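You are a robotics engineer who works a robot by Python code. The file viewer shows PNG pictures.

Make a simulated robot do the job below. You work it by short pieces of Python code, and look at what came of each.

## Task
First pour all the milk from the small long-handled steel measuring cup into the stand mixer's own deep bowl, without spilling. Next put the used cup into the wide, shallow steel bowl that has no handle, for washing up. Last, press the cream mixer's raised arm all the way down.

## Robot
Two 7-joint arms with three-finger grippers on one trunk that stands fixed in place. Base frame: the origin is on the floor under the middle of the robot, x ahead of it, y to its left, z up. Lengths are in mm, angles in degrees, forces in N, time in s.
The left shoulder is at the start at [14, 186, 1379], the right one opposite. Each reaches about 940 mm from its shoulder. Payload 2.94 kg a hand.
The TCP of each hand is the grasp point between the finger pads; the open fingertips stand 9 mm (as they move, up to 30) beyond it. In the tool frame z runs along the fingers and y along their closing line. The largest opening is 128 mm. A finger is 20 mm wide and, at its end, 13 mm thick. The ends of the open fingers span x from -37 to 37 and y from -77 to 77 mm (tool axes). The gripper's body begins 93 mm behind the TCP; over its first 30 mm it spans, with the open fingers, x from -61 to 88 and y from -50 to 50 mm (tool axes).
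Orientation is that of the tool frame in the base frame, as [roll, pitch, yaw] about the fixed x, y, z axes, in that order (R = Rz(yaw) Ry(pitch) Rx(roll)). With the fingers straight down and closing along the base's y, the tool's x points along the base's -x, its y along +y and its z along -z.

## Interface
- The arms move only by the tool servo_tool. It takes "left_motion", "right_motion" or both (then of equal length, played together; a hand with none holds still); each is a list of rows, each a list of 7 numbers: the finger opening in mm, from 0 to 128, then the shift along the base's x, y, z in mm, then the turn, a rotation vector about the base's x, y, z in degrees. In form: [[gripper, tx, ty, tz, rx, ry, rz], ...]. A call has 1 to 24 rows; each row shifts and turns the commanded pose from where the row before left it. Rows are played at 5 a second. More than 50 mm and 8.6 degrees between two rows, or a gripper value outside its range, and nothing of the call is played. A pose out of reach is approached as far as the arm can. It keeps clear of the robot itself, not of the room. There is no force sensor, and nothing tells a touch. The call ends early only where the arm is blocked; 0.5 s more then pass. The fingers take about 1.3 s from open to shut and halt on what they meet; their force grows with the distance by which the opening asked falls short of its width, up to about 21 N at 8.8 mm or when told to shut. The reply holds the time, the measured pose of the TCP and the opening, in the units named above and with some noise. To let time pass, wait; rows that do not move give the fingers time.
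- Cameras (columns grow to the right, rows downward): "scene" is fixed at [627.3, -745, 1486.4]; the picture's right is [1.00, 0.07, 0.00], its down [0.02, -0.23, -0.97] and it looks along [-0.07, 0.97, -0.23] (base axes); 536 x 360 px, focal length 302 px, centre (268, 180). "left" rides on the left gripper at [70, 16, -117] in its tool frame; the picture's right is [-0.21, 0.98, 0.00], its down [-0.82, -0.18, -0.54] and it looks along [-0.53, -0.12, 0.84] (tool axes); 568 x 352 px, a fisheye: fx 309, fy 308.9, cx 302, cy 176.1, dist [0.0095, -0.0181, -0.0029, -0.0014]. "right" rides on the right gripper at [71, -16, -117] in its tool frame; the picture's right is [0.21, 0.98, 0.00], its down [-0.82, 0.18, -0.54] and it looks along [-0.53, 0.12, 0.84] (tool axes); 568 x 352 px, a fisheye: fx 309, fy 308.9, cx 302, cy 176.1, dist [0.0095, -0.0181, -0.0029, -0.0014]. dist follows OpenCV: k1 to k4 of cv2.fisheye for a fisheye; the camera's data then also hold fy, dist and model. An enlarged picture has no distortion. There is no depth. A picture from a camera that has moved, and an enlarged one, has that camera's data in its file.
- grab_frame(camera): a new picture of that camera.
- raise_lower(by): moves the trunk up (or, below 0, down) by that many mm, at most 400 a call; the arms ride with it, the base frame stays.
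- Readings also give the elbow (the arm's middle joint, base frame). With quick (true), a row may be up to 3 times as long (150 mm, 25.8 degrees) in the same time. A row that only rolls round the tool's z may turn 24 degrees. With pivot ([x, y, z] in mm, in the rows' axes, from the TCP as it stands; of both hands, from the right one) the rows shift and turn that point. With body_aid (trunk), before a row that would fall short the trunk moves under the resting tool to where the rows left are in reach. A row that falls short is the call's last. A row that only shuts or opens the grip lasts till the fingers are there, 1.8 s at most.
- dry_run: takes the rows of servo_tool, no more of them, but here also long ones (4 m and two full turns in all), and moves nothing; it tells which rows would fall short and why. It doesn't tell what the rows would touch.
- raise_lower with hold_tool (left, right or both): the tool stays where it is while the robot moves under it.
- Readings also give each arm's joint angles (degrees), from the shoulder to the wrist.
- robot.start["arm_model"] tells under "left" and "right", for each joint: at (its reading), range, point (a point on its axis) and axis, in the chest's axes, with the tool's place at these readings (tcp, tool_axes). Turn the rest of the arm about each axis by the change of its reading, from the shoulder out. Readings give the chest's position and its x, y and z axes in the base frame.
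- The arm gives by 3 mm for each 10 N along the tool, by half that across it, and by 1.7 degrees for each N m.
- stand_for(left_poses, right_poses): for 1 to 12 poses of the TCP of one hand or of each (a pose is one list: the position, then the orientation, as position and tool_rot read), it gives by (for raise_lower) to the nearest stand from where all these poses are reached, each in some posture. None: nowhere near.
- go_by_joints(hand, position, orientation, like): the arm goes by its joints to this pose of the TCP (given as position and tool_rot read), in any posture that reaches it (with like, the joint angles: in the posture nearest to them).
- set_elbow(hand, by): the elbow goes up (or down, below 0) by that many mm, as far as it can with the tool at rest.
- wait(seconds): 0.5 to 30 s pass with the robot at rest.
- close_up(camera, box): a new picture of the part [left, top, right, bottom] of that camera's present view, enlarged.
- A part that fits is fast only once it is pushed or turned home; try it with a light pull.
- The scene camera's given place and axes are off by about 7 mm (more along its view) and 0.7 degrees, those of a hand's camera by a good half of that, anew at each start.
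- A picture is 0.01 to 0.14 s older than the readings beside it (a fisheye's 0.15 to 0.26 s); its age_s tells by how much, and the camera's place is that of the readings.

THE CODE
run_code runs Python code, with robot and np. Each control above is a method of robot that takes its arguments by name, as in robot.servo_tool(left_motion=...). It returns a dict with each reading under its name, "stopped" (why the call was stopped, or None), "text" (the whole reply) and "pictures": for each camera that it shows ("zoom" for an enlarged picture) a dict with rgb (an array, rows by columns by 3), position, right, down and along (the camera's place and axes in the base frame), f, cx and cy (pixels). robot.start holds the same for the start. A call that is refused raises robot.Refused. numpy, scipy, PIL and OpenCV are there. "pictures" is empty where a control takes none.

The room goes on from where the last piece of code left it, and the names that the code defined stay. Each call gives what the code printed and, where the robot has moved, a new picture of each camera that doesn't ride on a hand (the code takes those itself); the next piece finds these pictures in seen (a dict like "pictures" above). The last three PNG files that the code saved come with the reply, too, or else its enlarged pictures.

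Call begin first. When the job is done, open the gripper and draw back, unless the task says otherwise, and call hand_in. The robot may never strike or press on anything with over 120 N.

Request:
begin()

```text
The code runs in /workdir/runs/start0.
time: 0.0
left_position: [416.7, 329.0, 1573.6]
left_tool_rot: [179.9, 0.0, 179.9]
left_width: 127.9
left_joint angles: [162.9, 73.7, -129.1, 70.4, 133.2, -115.2, 18.7]
left_elbow: [129.4, 399.7, 1648.1]
right_position: [337.1, -9.8, 1573.8]
right_tool_rot: [180.0, 0.0, 179.9]
right_width: 128.1
right_joint angles: [142.0, 52.3, -73.6, 82.4, -42.2, 115.2, -104.9]
right_elbow: [242.2, -286.7, 1649.0]
trunk travel left (down, up): [-547.0, 0.0]
chest position: [-16.0, -0.7, 1341.5]
chest axes: [[0.993, -0.0002, -0.1179], [0.0002, 1.0, 0.0], [0.1179, 0.0, 0.993]]
at 0 s; pictures: scene
```

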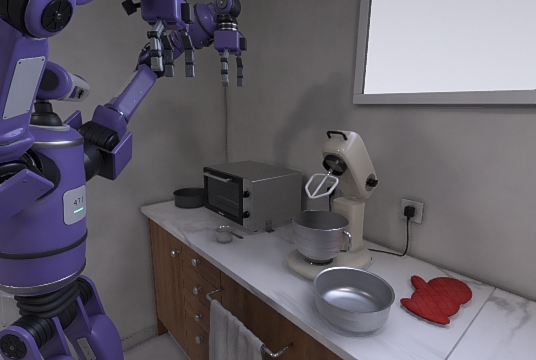

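```python
from PIL import Image
import json
print({k:v for k,v in robot.start.items() if k not in('pictures','text')})
def save(p,name,scale=1):
    im=Image.fromarray(p['rgb'])
    if scale!=1: im=im.resize((int(im.width*scale),int(im.height*scale)),Image.LANCZOS)
    im.save(name)
r=robot.close_up(camera='scene',box=[170,110,440,350])
print({k:v for k,v in r['pictures']['zoom'].items() if k!='rgb'}, r['pictures']['zoom']['rgb'].shape)
save(r['pictures']['zoom'],'z.png')
for c in ['left','right']:
    r=robot.grab_frame(camera=c); save(r['pictures'][c],c+'.png',2)
    print({k:v for k,v in r['pictures'][c].items() if k!='rgb'})
```

```text
{'stopped': None, 'time': 0.0, 'left_position': [416.7, 329.0, 1573.6], 'left_tool_rot': [179.9, 0.0, 179.9], 'left_width': 127.9, 'left_joint angles': [162.9, 73.7, -129.1, 70.4, 133.2, -115.2, 18.7], 'left_elbow': [129.4, 399.7, 1648.1], 'right_position': [337.1, -9.8, 1573.8], 'right_tool_rot': [180.0, 0.0, 179.9], 'right_width': 128.1, 'right_joint angles': [142.0, 52.3, -73.6, 82.4, -42.2, 115.2, -104.9], 'right_elbow': [242.2, -286.7, 1649.0], 'trunk travel left (down, up)': [-547.0, 0.0], 'chest position': [-16.0, -0.7, 1341.5], 'chest axes': [[0.993, -0.0002, -0.1179], [0.0002, 1.0, 0.0], [0.1179, 0.0, 0.993]], 'arm_model': {'left': {'at': [162.94, 73.68, -129.08, 70.36, 133.19, -115.17, 18.75], 'range': [[-66.0, 170.0], [-23.0, 147.0], [-147.0, 147.0], [2.0, 144.0], [-164.0, 164.0], [-115.0, 115.0], [-172.0, 172.0]], 'point': [[20.0, 125.6, 0.0], [26.3, 186.1, 40.3], [44.0, 256.1, 122.3], [110.1, 402.5, 322.5], [192.7, 395.7, 397.9], [375.6, 329.2, 517.4], [382.1, 329.2, 462.8]], 'axis': [[0.0, -0.9553, -0.2955], [-0.956, -0.0867, 0.2803], [-0.162, -0.6406, -0.7506], [0.5879, 0.5483, -0.5948], [-0.8009, 0.2911, -0.5233], [-0.3194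, -0.9469, -0.0378], [-0.1179, 0.0001, 0.993]], 'slides': [False, False, False, False, False, False, False], 'tcp': [403.7, 329.2, 281.1], 'tool_axes': [[-0.993, 0.0002, -0.1179], [0.0002, 1.0, -0.0001], [0.1179, -0.0001, -0.993]]}, 'right': {'at': [141.97, 52.29, -73.55, 82.4, -42.23, 115.16, -104.94], 'range': [[-66.0, 170.0], [-23.0, 147.0], [-147.0, 147.0], [2.0, 144.0], [-164.0, 164.0], [-115.0, 115.0], [-172.0, 172.0]], 'point': [[20.0, -125.6, 0.0], [33.3, -187.2, 36.8], [88.3, -226.4, 122.6], [220.4, -288.8, 333.7], [255.2, -209.8, 405.1], [296.8, -10.2, 508.0], [303.4, -10.1, 453.4]], 'axis': [[0.0, -0.9553, 0.2955], [0.7877, -0.1821, -0.5886], [0.504, -0.359, 0.7856], [-0.8558, -0.0846, 0.5104], [0.1824, 0.8739, 0.4507], [-0.959, 0.2592, -0.1143], [0.1186, 0.0008, -0.9929]], 'slides': [False, False, False, False, False, False, False], 'tcp': [325.1, -10.0, 271.7], 'tool_axes': [[-0.9929, 0.0013, -0.1186], [0.0012, 1.0, 0.0009], [0.1186, 0.0008, -0.9929]]}}}
{'position': array([ 627.3, -745. , 1486.4]), 'right': array([0.9972, 0.0743, 0.    ]), 'down': array([ 0.0174, -0.2334, -0.9722]), 'along': array([-0.0722,  0.9695, -0.2341]), 'f': 452.2, 'cx': 212.5, 'cy': 105.0, 'age_s': 0.035} (360, 536, 3)
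{'position': array([ 345.2,  343.9, 1690.5]), 'right': array([2.148e-01, 9.766e-01, 2.000e-04]), 'down': array([ 0.8219, -0.1809,  0.5402]), 'along': array([ 0.5276, -0.1159, -0.8415]), 'f': 309.0, 'cx': 302.0, 'cy': 176.1, 'fy': 308.9, 'dist': array([ 0.0095, -0.0181, -0.0029, -0.0014]), 'model': 'fisheye', 'age_s': 0.163}
{'position': array([ 266.3,  -25.6, 1690.7]), 'right': array([-2.132e-01,  9.770e-01,  8.000e-04]), 'down': array([0.8212, 0.1787, 0.5419]), 'along': array([ 0.5293,  0.1162, -0.8405]), 'f': 309.0, 'cx': 302.0, 'cy': 176.1, 'fy': 308.9, 'dist': array([ 0.0095, -0.0181, -0.0029, -0.0014]), 'model': 'fisheye', 'age_s': 0.238}
at 0 s; pictures: z.png, left.png, right.png
```

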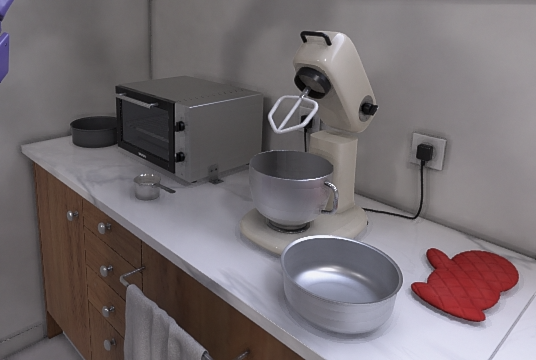

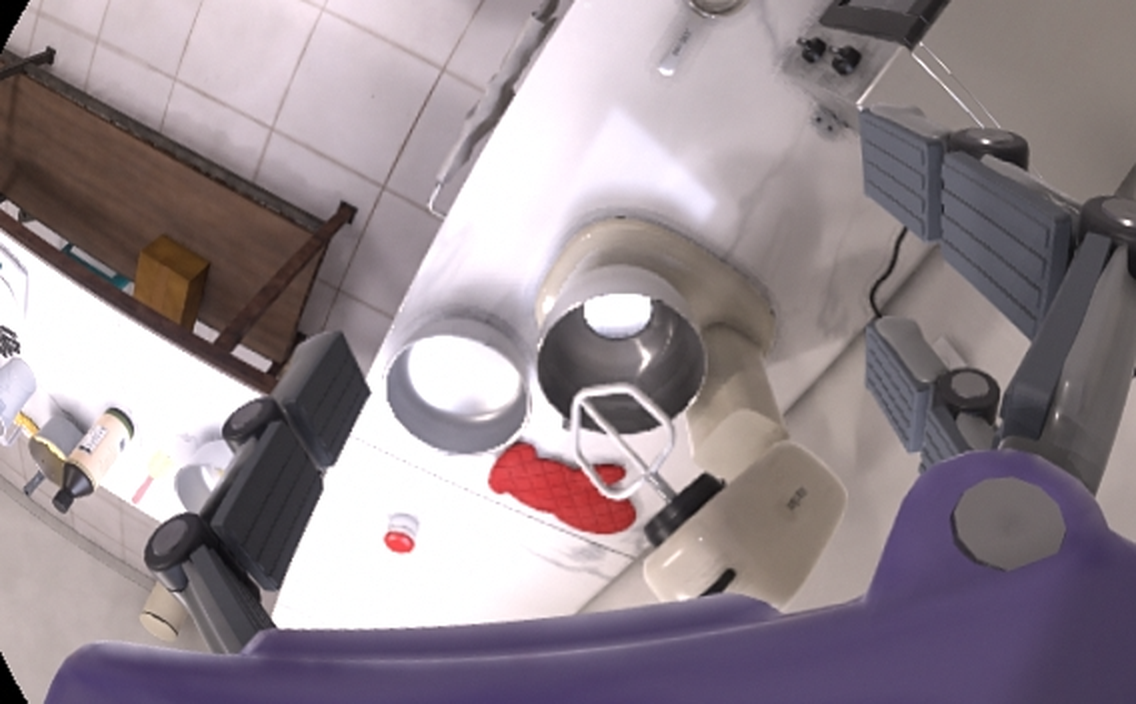

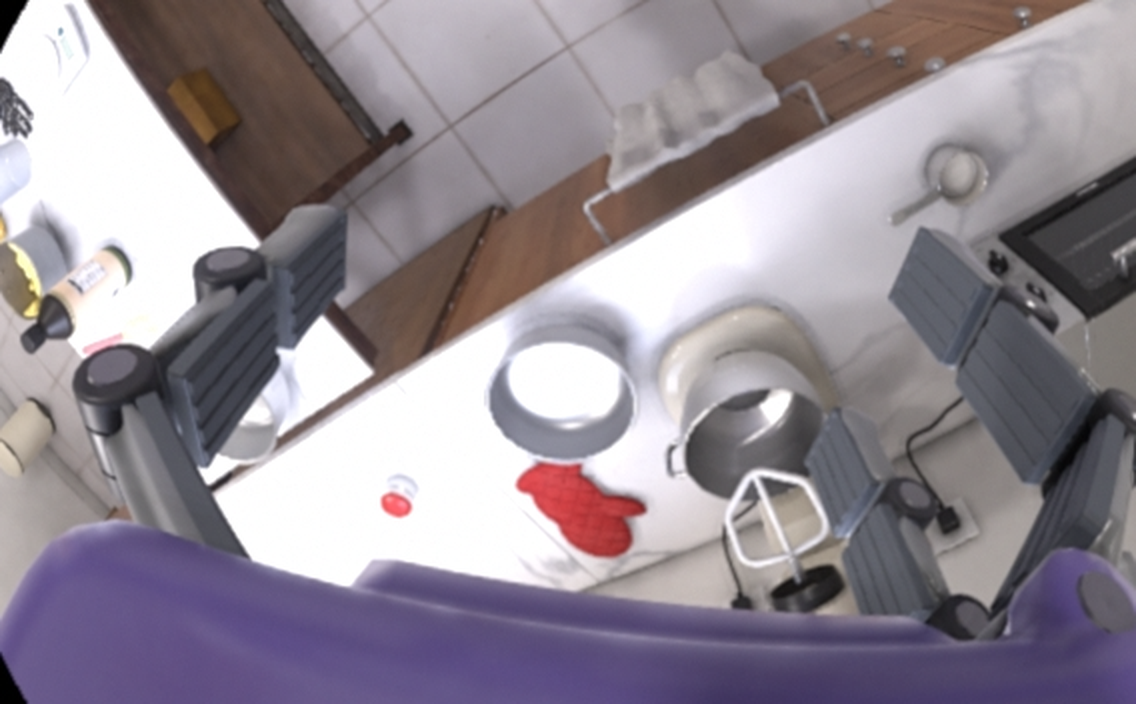

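```python
import cv2
from scipy.spatial.transform import Rotation as Rot
np.set_printoptions(precision=1,suppress=True)
def ray(p,u,v):
    x=(u-p['cx'])/p['f']; y=(v-p['cy'])/p.get('fy',p['f'])
    if p.get('model')=='fisheye':
        td=np.hypot(x,y); k=p['dist']; t=td
        for _ in range(20):
            t=td/(1+k[0]*t**2+k[1]*t**4+k[2]*t**6+k[3]*t**8)
        d=np.array([np.sin(t)*x/td,np.sin(t)*y/td,np.cos(t)]) if td>1e-9 else np.array([0,0,1.])
    else:
        d=np.array([x,y,1.]); d/=np.linalg.norm(d)
    return np.array(p['position'],float), d[0]*np.array(p['right'])+d[1]*np.array(p['down'])+d[2]*np.array(p['along'])
def proj(p,P):
    P=np.atleast_2d(np.array(P,float))-np.array(p['position'])
    X=P@np.array(p['right']);Y=P@np.array(p['down']);Z=P@np.array(p['along'])
    if p.get('model')=='fisheye':
        r=np.hypot(X,Y)+1e-12; t=np.arctan2(r,Z); k=p['dist']
        td=t*(1+k[0]*t**2+k[1]*t**4+k[2]*t**6+k[3]*t**8)
        x=td*X/r;y=td*Y/r
    else: x=X/Z;y=Y/Z
    return np.stack([x*p['f']+p['cx'],y*p.get('fy',p['f'])+p['cy']],1)
def tri(*obs):
    A=np.zeros((3,3));b=np.zeros(3);rs=[]
    for p,u,v in obs:
        o,d=ray(p,u,v);M=np.eye(3)-np.outer(d,d);A+=M;b+=M@o;rs.append((o,M))
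    X=np.linalg.solve(A,b)
    return X,[round(float(np.linalg.norm(M@(X-o))),1) for o,M in rs]
def onz(p,u,v,z):
    o,d=ray(p,u,v); return o+d*(z-o[2])/d[2]
def zoom(cam,box):
    return robot.close_up(camera=cam,box=list(box))['pictures']['zoom']
def frame(cam):
    return robot.grab_frame(camera=cam)['pictures'][cam]
S0=frame('scene');L0=frame('left');R0=frame('right')
zs=zoom('scene',[194,213,264,260]); save(zs,'a.png',2)
zr=zoom('right',[430,55,520,125]); save(zr,'b.png',2)
zl=zoom('left',[310,0,400,56]); save(zl,'c.png',2)
print(zs['rgb'].shape,zr['rgb'].shape,zl['rgb'].shape)
print('wide',tri((L0,229,195),(R0,281,199),(S0,354,290)))
print('mixbowl',tri((L0,311,182),(R0,376,221),(S0,320,221)))
print('salt',tri((L0,200,270),(R0,198,252)))
print('cup',tri((R0,479,86),(S0,224,229)))
```

```text
(360, 536, 3) (568, 568, 3) (568, 568, 3)
wide (array([809. ,  28.2, 980.9]), [2.8, 5.4, 5.6])
mixbowl (array([ 738.6,  277.5, 1092.6]), [1.9, 1.3, 1.5])
salt (array([1123. , -220.1,  965. ]), [4.3, 4.3])
cup (array([342.8, 473.9, 967.2]), [0.1, 0.1])
at 0 s; pictures: a.png, b.png, c.png
```

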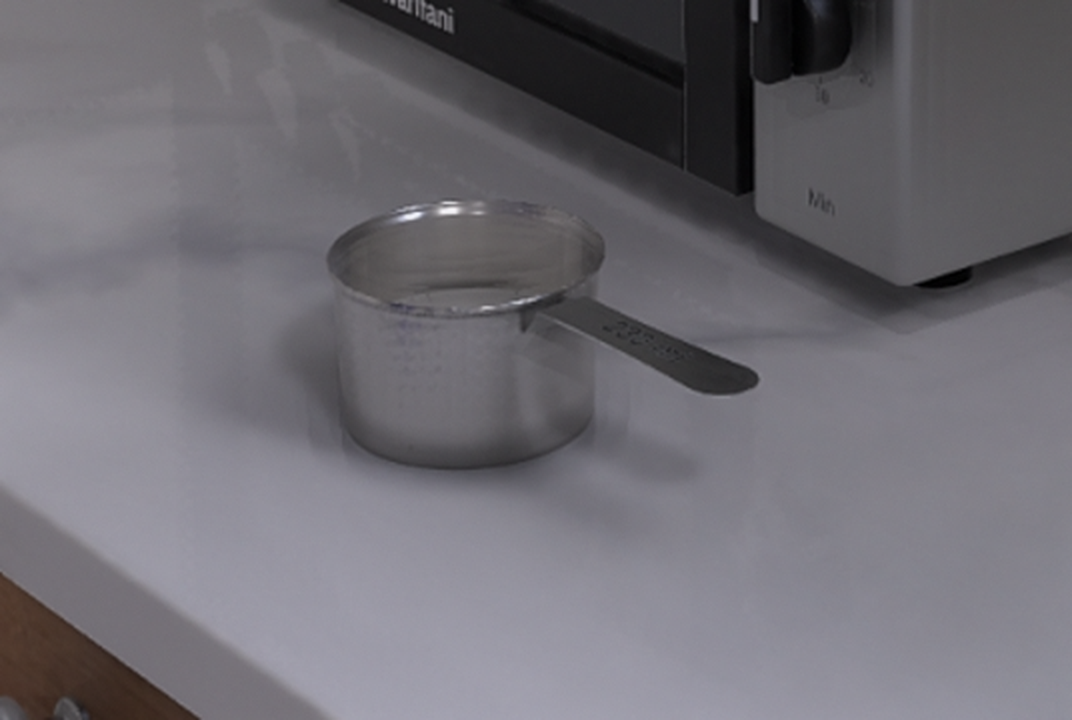

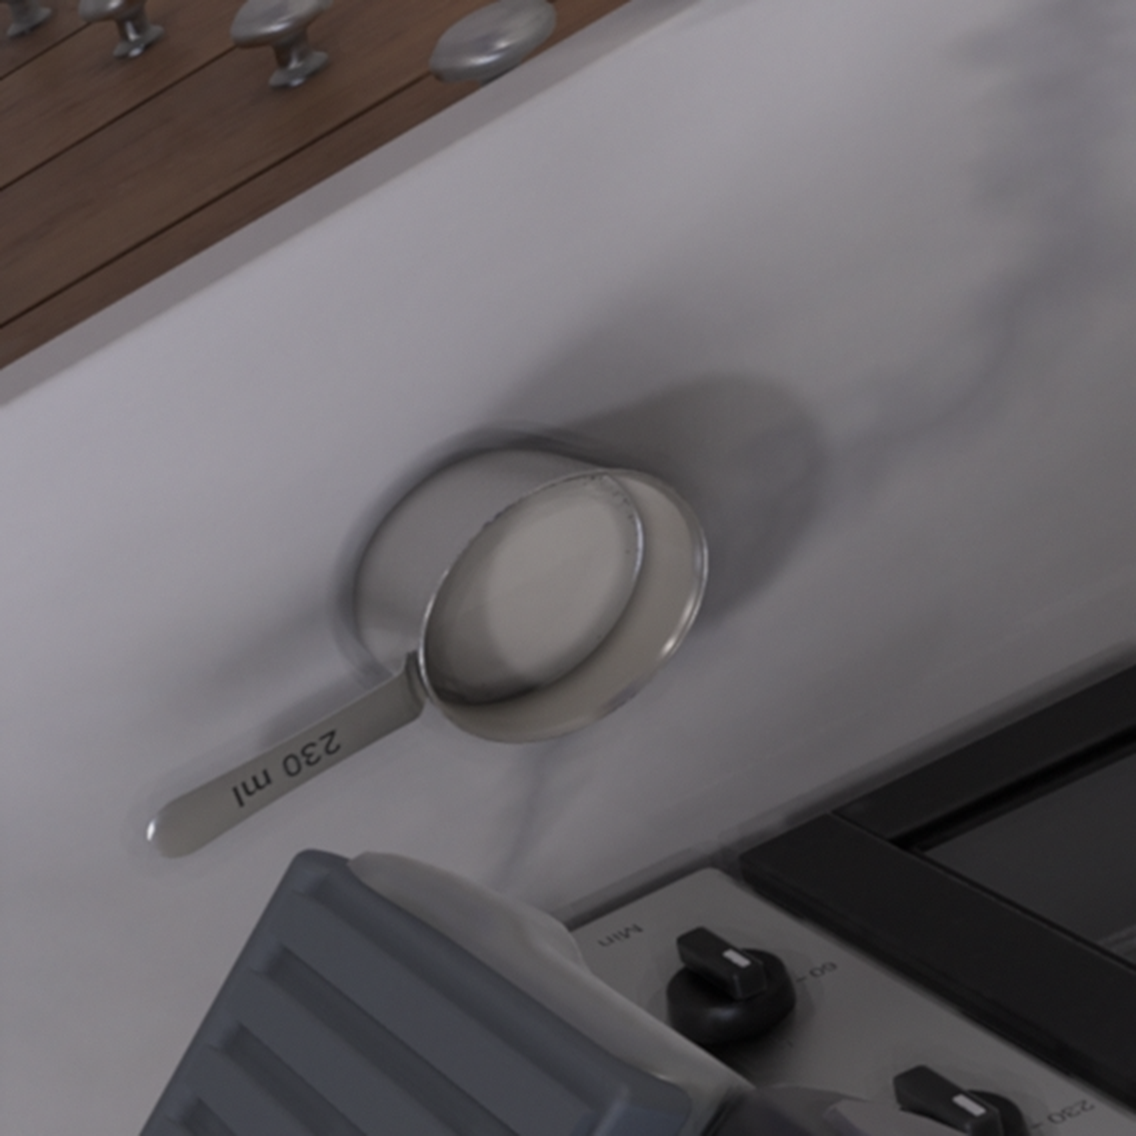

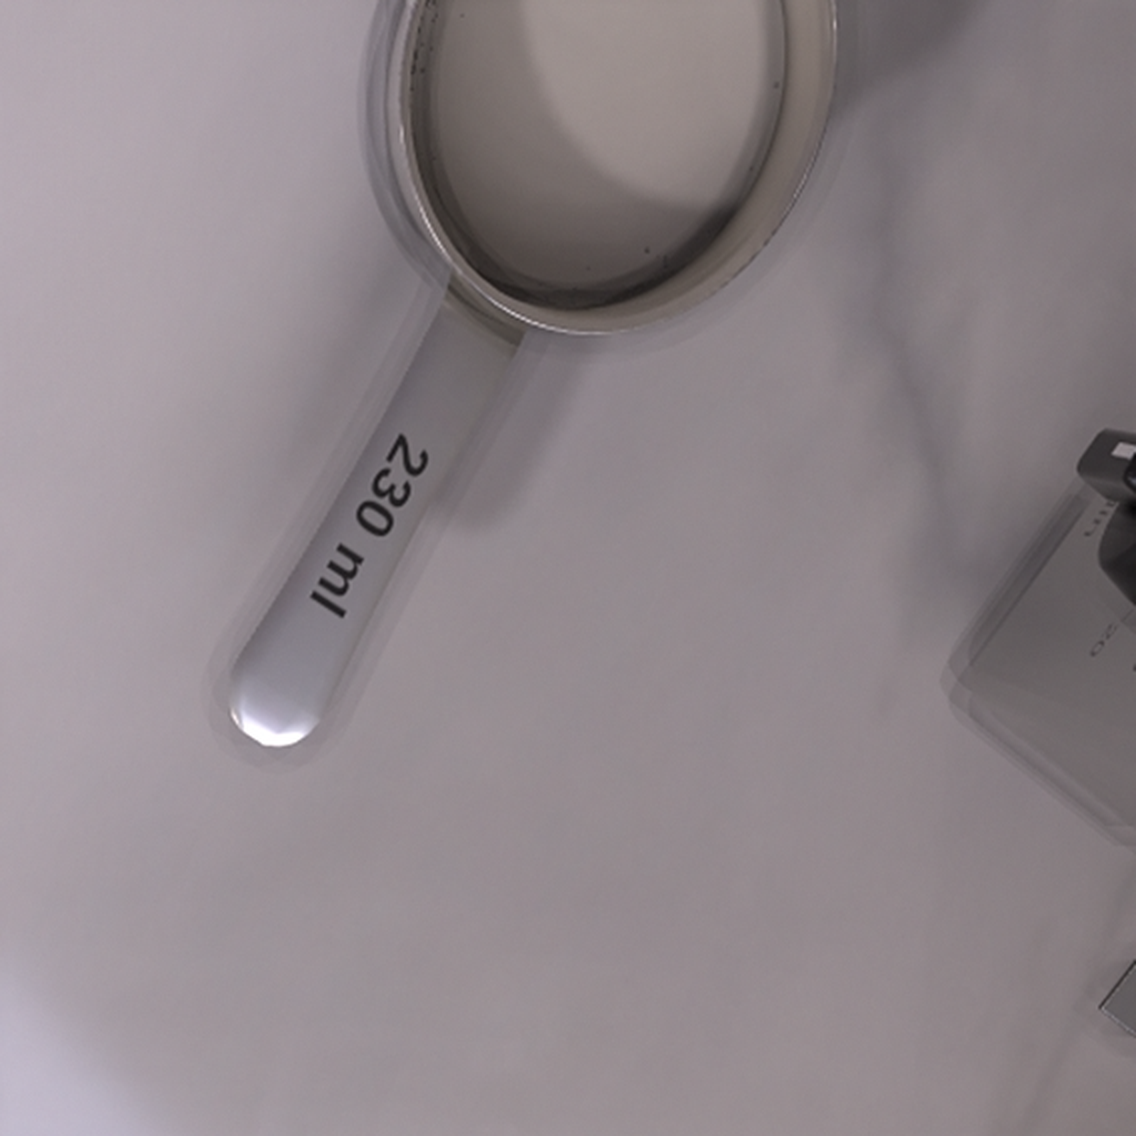

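```python
print('rim c',tri((zs,233,128.5),(zr,282,302.5)))
print('tip',tri((zs,374,194),(zr,78,420.5),(zl,128,371)))
print('tip LR',tri((zr,78,420.5),(zl,128,371)))
C,_=tri((zs,233,128.5),(zr,282,302.5))
d=np.dot(C-zs['position'],zs['along']); print('dia',(605-328)/2*d/zs['f'],'h',(467-316)/2*d/zs['f'])
zm=zoom('scene',[270,120,400,290]); save(zm,'a.png',2.5)
zm_r=zoom('right',[310,140,450,310]); save(zm_r,'b.png',2)
zm_l=zoom('left',[255,100,435,310]); save(zm_l,'c.png',2)
```

```text
rim c (array([345.3, 490. , 959.1]), [4.6, 4.6])
tip (array([441.1, 396.6, 965.9]), [4.8, 6.9, 5.2])
tip LR (array([438.9, 391.9, 986.6]), [2.8, 2.8])
dia 80.4644226091873 h 43.86327730681329
at 0 s; pictures: a.png, b.png, c.png
```

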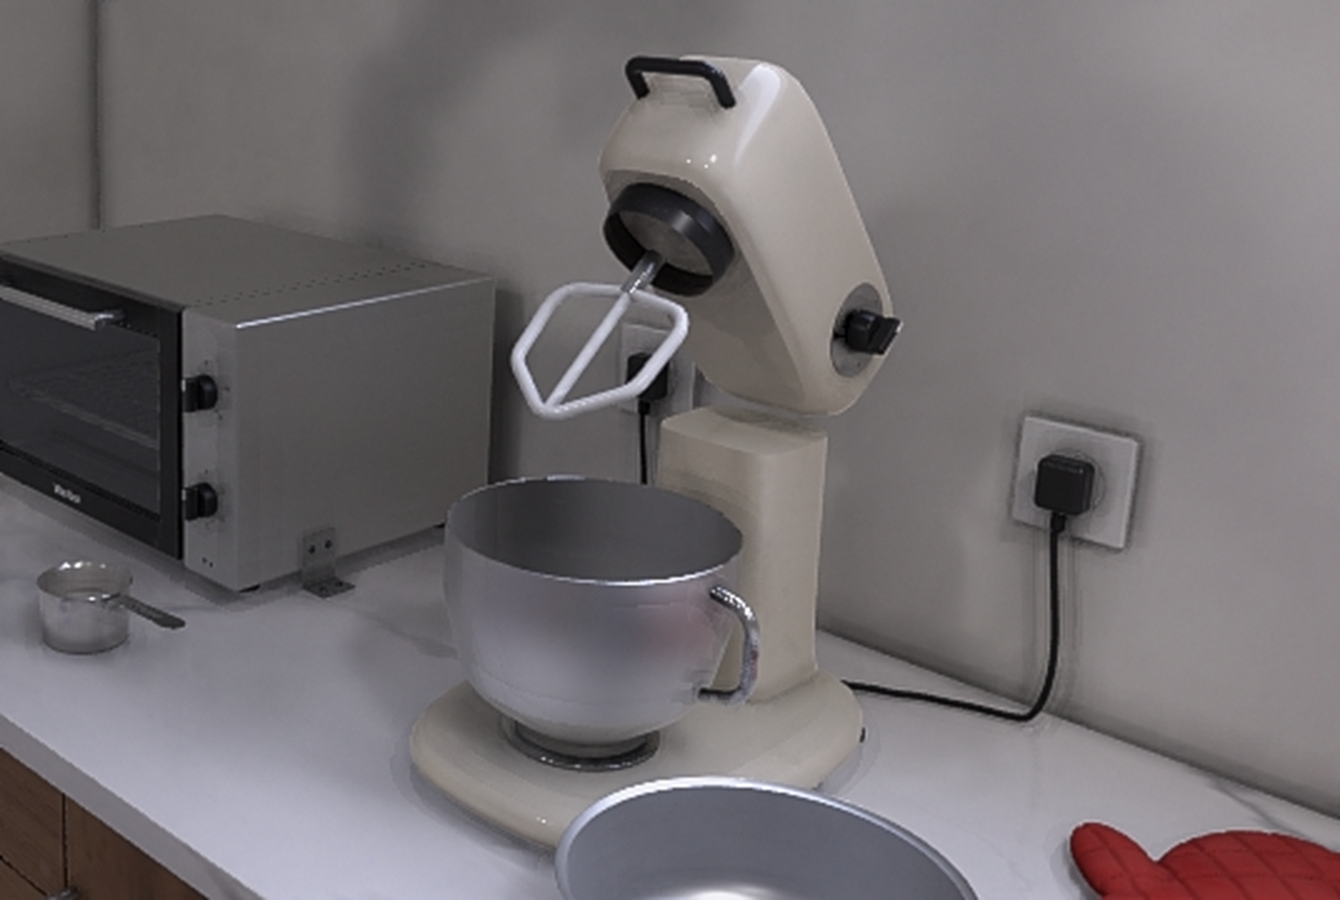

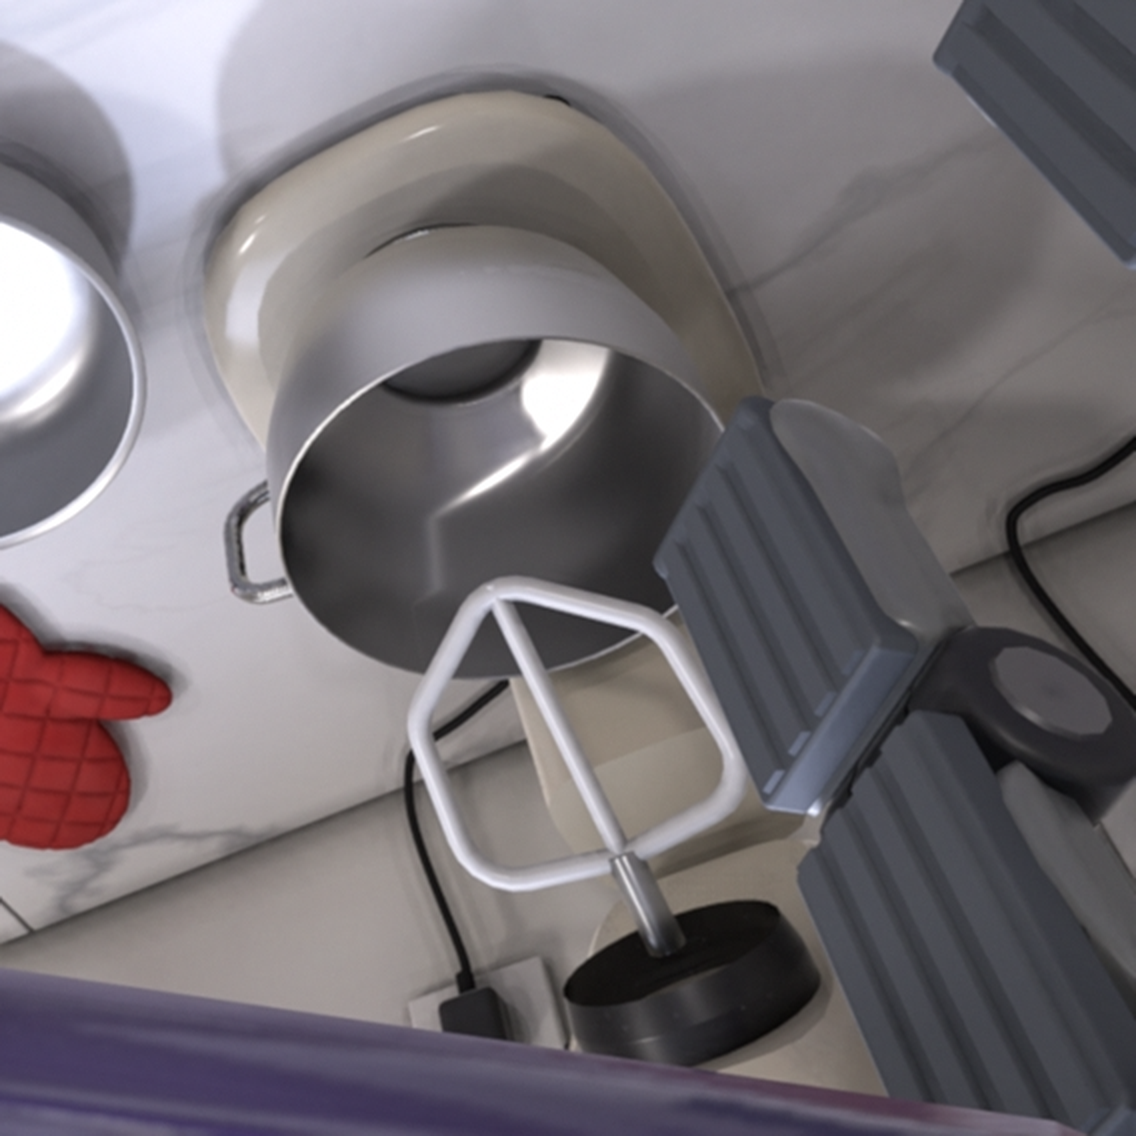

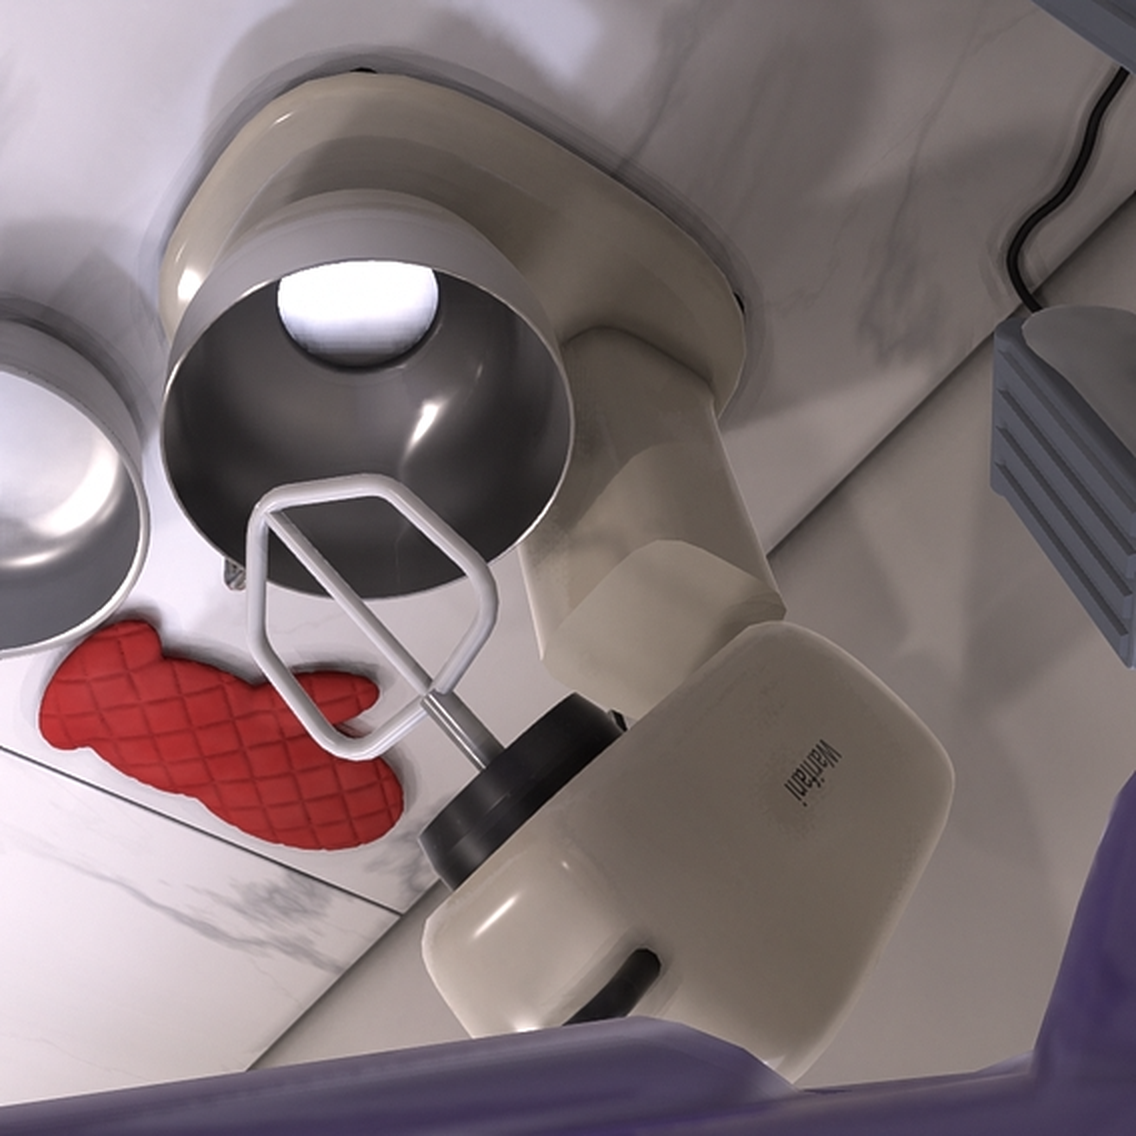

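```python
from scipy.optimize import least_squares
def T3(a,b,c):
    o=[]
    if a: o.append((zm,a[0]/2.5,a[1]/2.5))
    if b: o.append((zm_r,b[0]/2,b[1]/2))
    if c: o.append((zm_l,c[0]/2,c[1]/2))
    return tri(*o)
print('beater tip',T3((548,409),(492,590),(264,508)), T3(None,(492,590),(264,508)))
print('beater junction',T3((630,288),(622,857),(432,697)))
print('beater left-low',T3((518,360),(657,622),(385,485)))
print('beater right-low',T3((637,390),(420,720),(256,640)))
print('beater left-up',T3((570,290),(733,795),(488,598)))
print('beater right-up',T3((682,318),(490,878),(352,750)))
print('foot',T3(None,(558,98),(363,69)))
print('handle L base',T3((642,95),None,(648,960)))
def fitcircle(obs,x0,fixr=None):
    def res(x):
        out=[]
        for p,pts,s in obs:
            for u,v in pts:
                P=onz(p,u/s,v/s,x[2]); 
                o,d=ray(p,u/s,v/s)
                e=P[:2]-x[:2]; n=e/np.linalg.norm(e)
                # distance of ray from circle approx
                t=np.array([-n[1],n[0],0]); m=np.cross(t,d); m/=np.linalg.norm(m)
                Q=np.array([x[0]+n[0]*x[3],x[1]+n[1]*x[3],x[2]])
                out.append(np.dot(Q-o,m))
        return out
    r=least_squares(res,x0); return r.x, np.abs(r.fun).max()
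ob=[(zm,[(447,520),(500,482),(570,476),(660,488),(742,540),(700,573),(610,582),(520,569)],2.5),
(zm_r,[(280,530),(320,428),(400,370),(530,337),(640,360),(715,415),(330,630),(410,672),(600,655)],2),
(zm_l,[(162,430),(200,330),(280,275),(370,260),(480,288),(555,360),(575,430),(530,532),(440,587),(360,598),(210,542)],2)]
print('mixer bowl',fitcircle(ob,[738,277,1092,110]),fitcircle(ob[1:],[738,277,1092,110]))
for z in (900,):
    print('edge',[onz(R0,u/2,v/2,z) for u,v in [(1070,14),(830,130),(610,243),(430,355),(220,490)]])
    print('edgeS',[onz(S0,u,v,z) for u,v in [(141,208),(200,250),(260,297),(335,355)]])
    print('wall',[onz(zm_l,u/2,v/2,z) for u,v in [(1130,197),(780,548),(250,1068)]])
zw=zoom('scene',[300,255,410,345]); save(zw,'a.png',2)
zw_r=zoom('right',[232,150,332,250]); save(zw_r,'b.png',1.5)
zw_l=zoom('left',[180,145,280,245]); save(zw_l,'c.png',1.5)
```

```text
beater tip (array([ 703.3,  241.6, 1192.8]), [1.9, 2.6, 2.4]) (array([ 699.1,  241.2, 1199.1]), [1.2, 1.2])
beater junction (array([ 759. ,  298. , 1260.9]), [2.4, 2.2, 1.7])
beater left-low (array([ 687.6,  295.4, 1211.9]), [3.6, 3.2, 3.1])
beater right-low (array([ 756.8,  226.6, 1211.8]), [2.8, 3.7, 3.2])
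beater left-up (array([ 722.6,  327.4, 1253.3]), [3.4, 4.6, 1.8])
beater right-up (array([ 789.1,  259.6, 1251.9]), [4.5, 3.3, 2.2])
foot (array([620.6, 305.1, 931.8]), [1.6, 1.6])
handle L base (array([ 769.3,  357.9, 1381.9]), [2.7, 2.7])
mixer bowl (array([ 741.6,  280.1, 1101.4,   97.8]), np.float64(4.368841787899121)) (array([ 734.8,  279.3, 1112.4,   96.6]), np.float64(2.0074057143362434))
edge [array([ 38.6, 628.3, 900. ]), array([356.3, 302.6, 900. ]), array([587.4,  53.6, 900. ]), array([ 827.3, -181.6,  900. ]), array([1284.7, -648.3,  900. ])]
edgeS [array([-259.6,  911.8,  900. ]), array([253.6, 400.9, 900. ]), array([539.1,  96.1, 900. ]), array([ 744.4, -120.3,  900. ])]
wall [array([805.7, 723.4, 900. ]), array([1024.6,  510.9,  900. ]), array([1518.6,   19.2,  900. ])]
at 0 s; pictures: a.png, b.png, c.png
```

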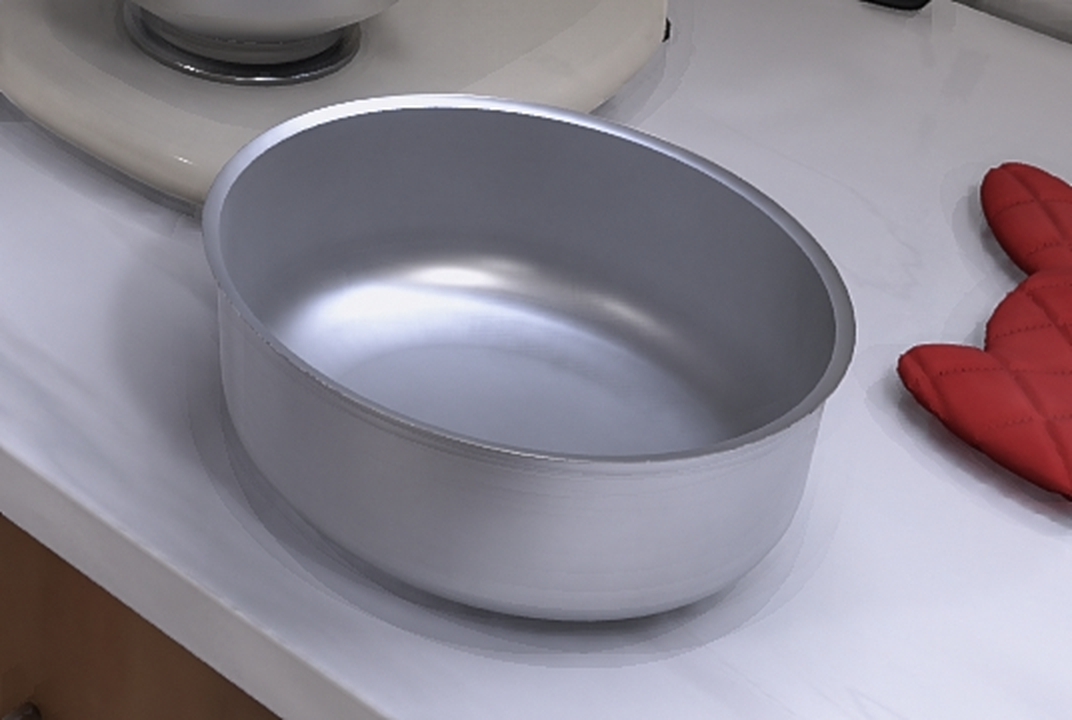

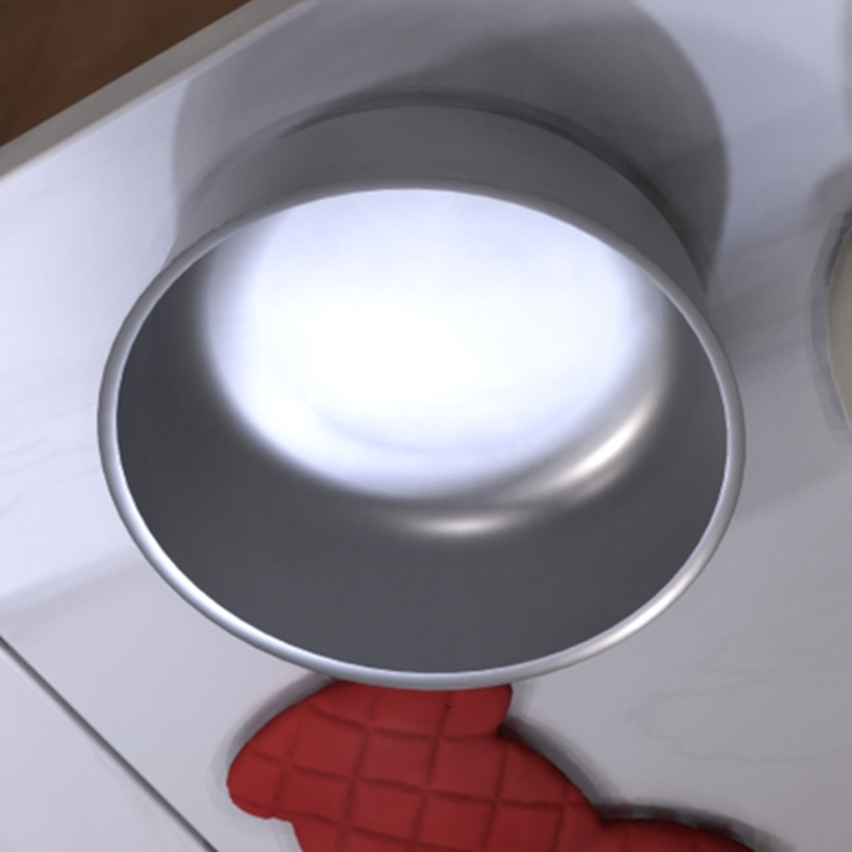

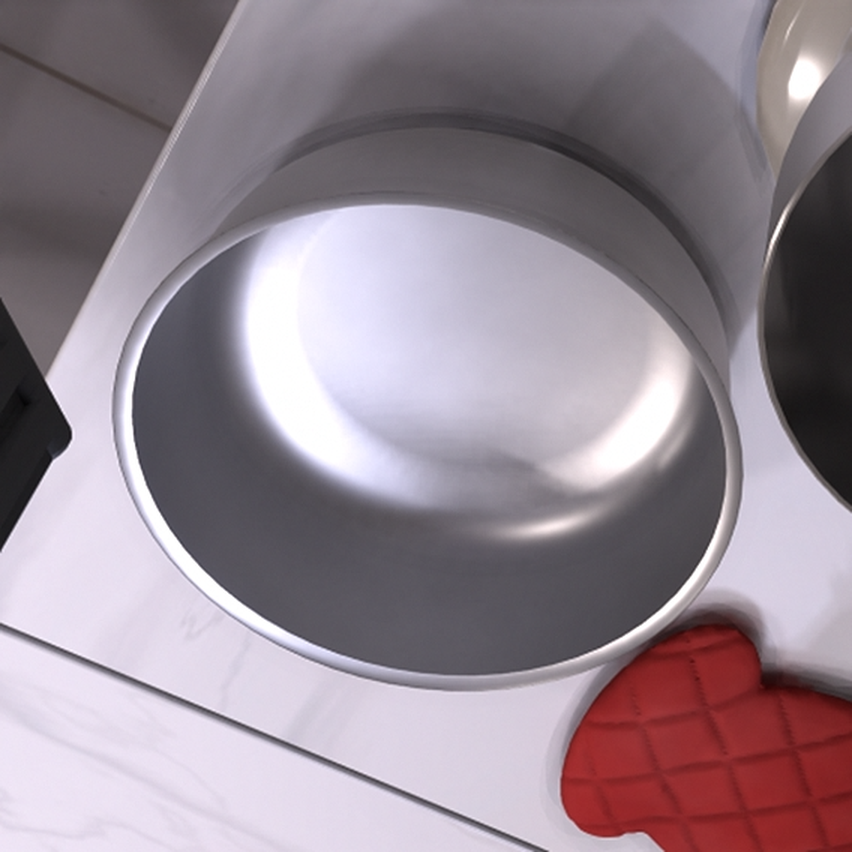

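```python
ob=[(zw,[(203,220),(260,128),(440,94),(640,135),(800,230),(857,330),(800,420),(620,460),(400,425),(260,335)],2),
(zw_r,[(97,420),(150,285),(280,205),(410,182),(600,228),(745,440),(690,585),(450,690),(230,632)],1.5),
(zw_l,[(113,405),(165,278),(280,208),(400,194),(600,255),(743,480),(690,605),(470,690),(240,622)],1.5)]
print('wide',fitcircle(ob,[809,28,985,110]),fitcircle(ob[1:],[809,28,985,110]))
def Rdown(psi): return Rot.from_euler('xyz',[180,0,psi],degrees=True)
def eul(R): return [float(a) for a in R.as_euler('xyz',degrees=True)]
def pose(p,R): return [float(a) for a in p]+eul(R)
def dirv(a): return np.array([np.cos(np.radians(a)),np.sin(np.radians(a)),0])
def Rax(ax,deg): return Rot.from_rotvec(np.array(ax,float)/np.linalg.norm(ax)*np.radians(deg))
P_pick=pose([405,425,975],Rdown(-45))
P_p0=pose([616,337,1180],Rdown(155))
P_p1=pose([616,337,1140],Rax(dirv(-25),110)*Rdown(155))
P_w=pose([765,35,975],Rdown(170))
for n,ps in dict(pick=[P_pick],p=[P_p0,P_p1],w=[P_w],all=[P_pick,P_p0,P_p1,P_w]).items():
    print(n,robot.stand_for(left_poses=ps)['text'])
    print(n,'R',robot.stand_for(right_poses=ps)['text'])
```

```text
wide (array([810.9,  26.6, 996.7, 110.4]), np.float64(5.886335307171669)) (array([ 803.4,   29.4, 1009.6,  109.1]), np.float64(4.346180586680383))
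pick by: 0.0
pick R by: None
p by: -100.0
p R by: None
w by: None
w R by: None
all by: None
all R by: None
at 0 s; pictures: scene
```

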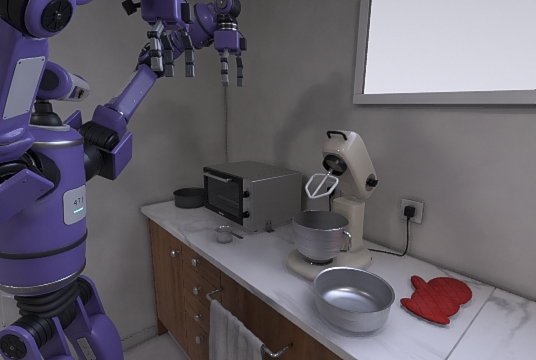

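```python
for x in (730,765,800):
  for lean in (0,10,20,30,40,50):
    R=Rax([0,1,0],-lean)*Rdown(180)
    a=robot.stand_for(left_poses=[pose([x,35,975],R)])['by']
    R=Rax([0,1,0],-lean)*Rdown(90)
    b=robot.stand_for(left_poses=[pose([x,35,975],R)])['by']
    R=Rax([0,1,0],-lean)*Rdown(180)
    c=robot.stand_for(right_poses=[pose([x,20,975],R)])['by']
    print(x,lean,a,b,c)
```

```text
730 0 -200.0 -200.0 -200.0
730 10 -200.0 -200.0 -200.0
730 20 -200.0 -200.0 -200.0
730 30 -100.0 -100.0 -100.0
730 40 -100.0 -100.0 -100.0
730 50 -100.0 -100.0 -100.0
765 0 None None None
765 10 -200.0 -200.0 -200.0
765 20 -200.0 -200.0 -200.0
765 30 -200.0 -200.0 -200.0
765 40 -100.0 -100.0 -200.0
765 50 -100.0 -100.0 -100.0
800 0 None None None
800 10 -300.0 -300.0 None
800 20 -300.0 -300.0 -200.0
800 30 -300.0 -300.0 -300.0
800 40 -200.0 -200.0 -300.0
800 50 -200.0 -200.0 -200.0
at 0 s; pictures: scene
```

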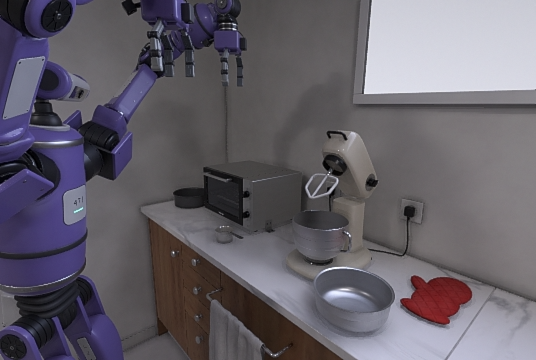

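```python
def show(r,hand='left'):
    print('t',r['time'],'stop',r['stopped'],'pos',r[hand+'_position'],'rot',r[hand+'_tool_rot'],'w',r[hand+'_width'],'q',r[hand+'_joint angles'],'elb',r[hand+'_elbow'])
za=zoom('scene',[190,0,280,95])
r=robot.servo_tool(left_motion=[[18,0,0,0,0,0,0]]); show(r); print(r['text'])
robot.wait(seconds=0.5)
zb=zoom('scene',[190,0,280,95])
Image.fromarray(np.hstack([za['rgb'],zb['rgb']])).resize((1608,540)).save('a.png')
Lc=frame('left'); save(Lc,'b.png',2)
print(proj(zb,r['left_position']), zb['f']/np.dot(np.array(r['left_position'])-zb['position'],zb['along']))
```

```text
t 1.4 stop None pos [416.6, 329.3, 1573.5] rot [179.9, 0.0, 179.9] w 18.1 q [162.9, 73.7, -129.1, 70.4, 133.2, -115.2, 18.8] elb [129.5, 402.9, 1646.4]
time: 1.4
left_position: [416.6, 329.3, 1573.5]
left_tool_rot: [179.9, 0.0, 179.9]
left_width: 18.1
left_joint angles: [162.9, 73.7, -129.1, 70.4, 133.2, -115.2, 18.8]
left_elbow: [129.5, 402.9, 1646.4]
right_position: [337.1, -9.9, 1573.8]
right_tool_rot: [180.0, 0.0, 179.9]
right_width: 128.1
right_joint angles: [142.0, 52.3, -73.6, 82.4, -42.2, 115.2, -104.9]
right_elbow: [242.2, -286.7, 1649.0]
left joints allow a turn about the tool's z of: [190.0, -150.0]
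trunk travel left (down, up): [-547.0, 0.0]
chest position: [-16.0, -0.7, 1341.5]
chest axes: [[0.993, 0.0, -0.1179], [0.0, 1.0, 0.0], [0.1179, 0.0, 0.993]]
[[249.5 308.3]] 1.1023236140374428
at 2 s; pictures: scene, a.png, b.png
```

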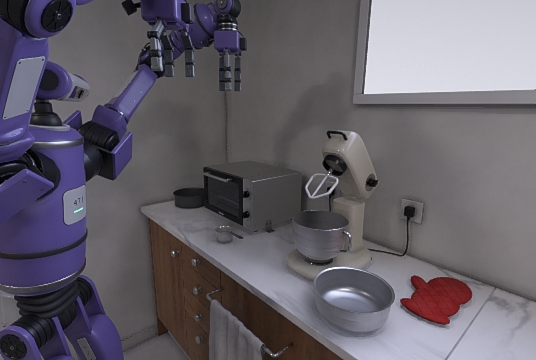

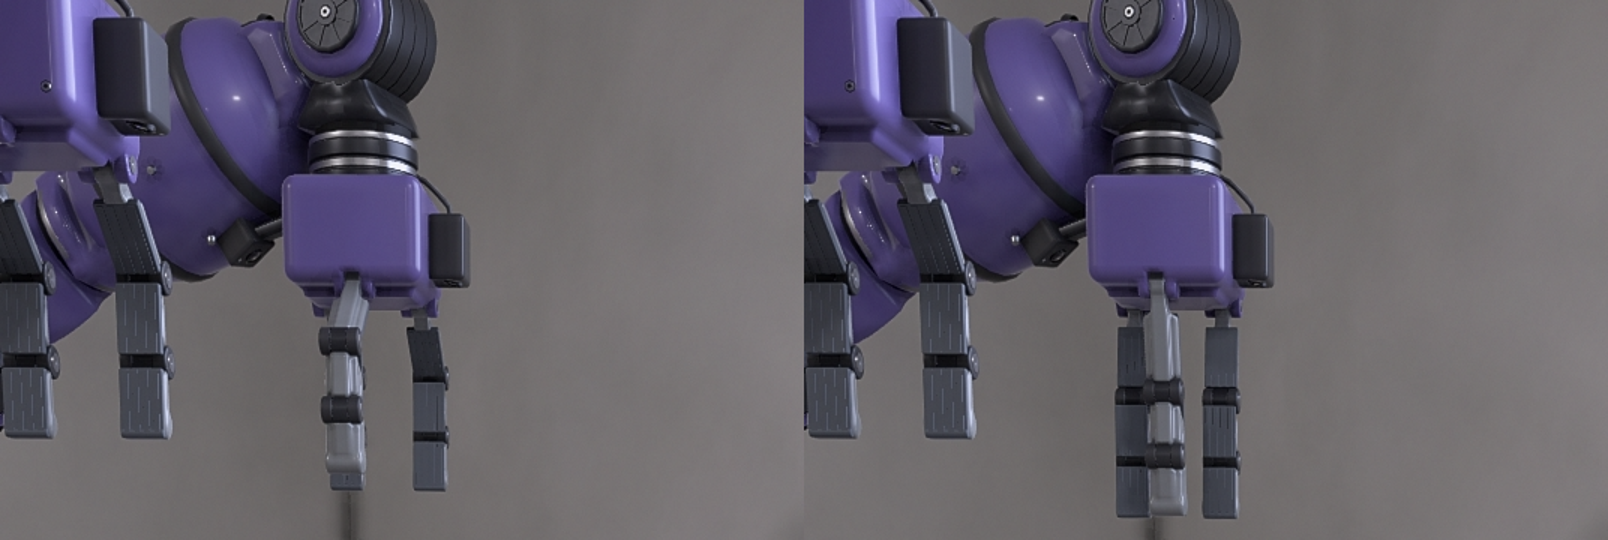

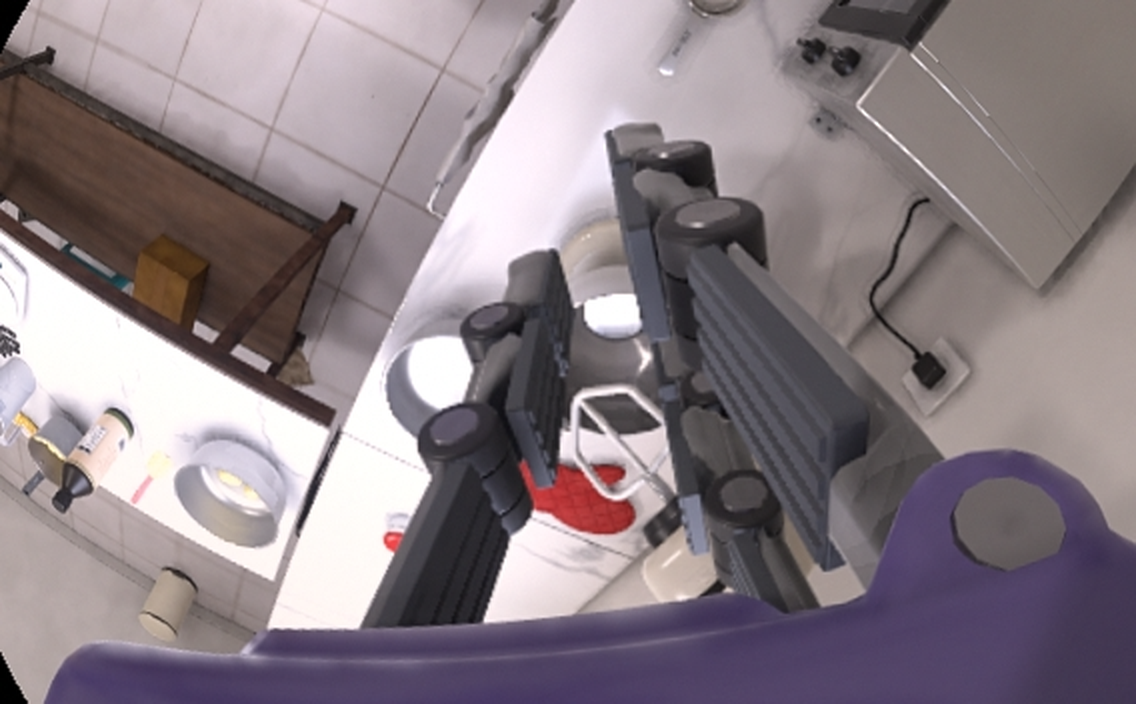

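```python
AM=robot.start['arm_model']
def fk(hand,q,chest_p,chest_ax,links=False):
    m=AM[hand];R=np.eye(3);t=np.zeros(3);pts=[]
    for i in range(7):
        a=np.array(m['axis'][i]);a/=np.linalg.norm(a);p=np.array(m['point'][i])
        pts.append(R@p+t)
        Ri=Rot.from_rotvec(a*np.radians(q[i]-m['at'][i])).as_matrix()
        t=R@(p-Ri@p)+t;R=R@Ri
    P=R@np.array(m['tcp'])+t;Rt=R@np.array(m['tool_axes']).T
    Cm=np.array(chest_ax).T
    if links: return Cm@P+chest_p,Cm@Rt,[Cm@p+chest_p for p in pts]
    return Cm@P+chest_p,Cm@Rt
print(fk('left',r['left_joint angles'],np.array(r['chest position']),r['chest axes']))
r=robot.raise_lower(by=-200); print(r['text'])
```

```text
(array([ 417.9,  328.7, 1572.5]), array([[-1., -0., -0.],
       [-0.,  1.,  0.],
       [ 0.,  0., -1.]]))
time: 4.9
left_position: [542.7, 329.0, 1191.8]
left_tool_rot: [-179.9, -22.6, 179.9]
left_width: 18.1
left_joint angles: [168.7, 75.3, -131.4, 73.0, 133.4, -115.0, 20.0]
left_elbow: [311.3, 409.8, 1370.9]
right_position: [358.3, -10.0, 1358.2]
right_tool_rot: [179.5, -3.3, 179.9]
right_width: 128.1
right_joint angles: [169.4, 57.5, -73.9, 90.9, -35.5, 115.0, -93.2]
right_elbow: [328.6, -303.0, 1431.9]
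trunk travel left (down, up): [-347.0, 200.0]
chest position: [64.7, -0.6, 1141.5]
chest axes: [[0.8474, 0.0001, -0.5309], [0.0, 1.0, 0.0002], [0.5309, -0.0002, 0.8474]]
the left hand was carried 127.0 mm aside
the right hand was carried 21.0 mm aside
at 5 s; pictures: scene
```

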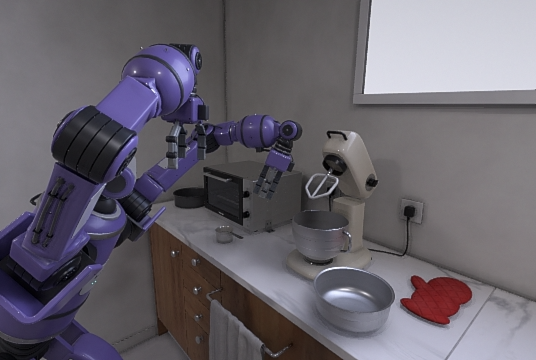

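```python
last=r
def cur(hand='left'):
    return np.array(last[hand+'_position'],float),Rot.from_euler('xyz',last[hand+'_tool_rot'],degrees=True)
def rows_path(p0,R0,way,w,step=30,astep=6,nmin=1):
    rows=[];p=np.array(p0,float);R=R0
    for (p1,R1) in way:
        p1=np.array(p1,float);dv=(R1*R.inv()).as_rotvec(degrees=True)
        n=max(nmin,int(np.ceil(np.linalg.norm(p1-p)/step)),int(np.ceil(np.linalg.norm(dv)/astep)))
        rows+= [[w]+list(map(float,(p1-p)/n))+list(map(float,dv/n))]*n
        p,R=p1,R1
    return rows
def play(rows,hand='left',**kw):
    global last
    for i in range(0,len(rows),24):
        last=robot.servo_tool(**{hand+'_motion':rows[i:i+24]},**kw)
        if last['stopped']: print('STOPPED',last['stopped']); break
    show(last,hand); return last
def go(way,w,hand='left',**kw):
    p,R=cur(hand); return play(rows_path(p,R,way,w,**kw),hand)
def dry(way,w=40,hand='left'):
    p,R=cur(hand); rows=rows_path(p,R,way,w,step=400,astep=60)
    d=robot.dry_run(**{hand+'_motion':rows}); print(len(rows),d['text']); return d
d=dry([([450,350,1200],Rdown(180)),([405,425,1180],Rdown(250)),([405,425,1150],Rdown(315)),([405,425,975],Rdown(315)),([405,425,1150],Rdown(315)),([480,350,1180],Rdown(230)),([560,340,1180],Rdown(155)),([616,337,1180],Rdown(155)),([616,337,1140],Rax(dirv(-25),115)*Rdown(155))])
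print(d.keys())
```

```text
14 left hand would fall short: row 2, 3, 4, 14 (row 2: joint 1, 6 at its end (1 is at the shoulder); short by 32.0 mm and 25.0 degrees; another posture of the arm reaches the last pose; with body_aid the robot looks for a place from which the rows are in reach)
dict_keys(['stopped', 'text', 'left hand would fall short', 'pictures'])
at 5 s; pictures: scene
```

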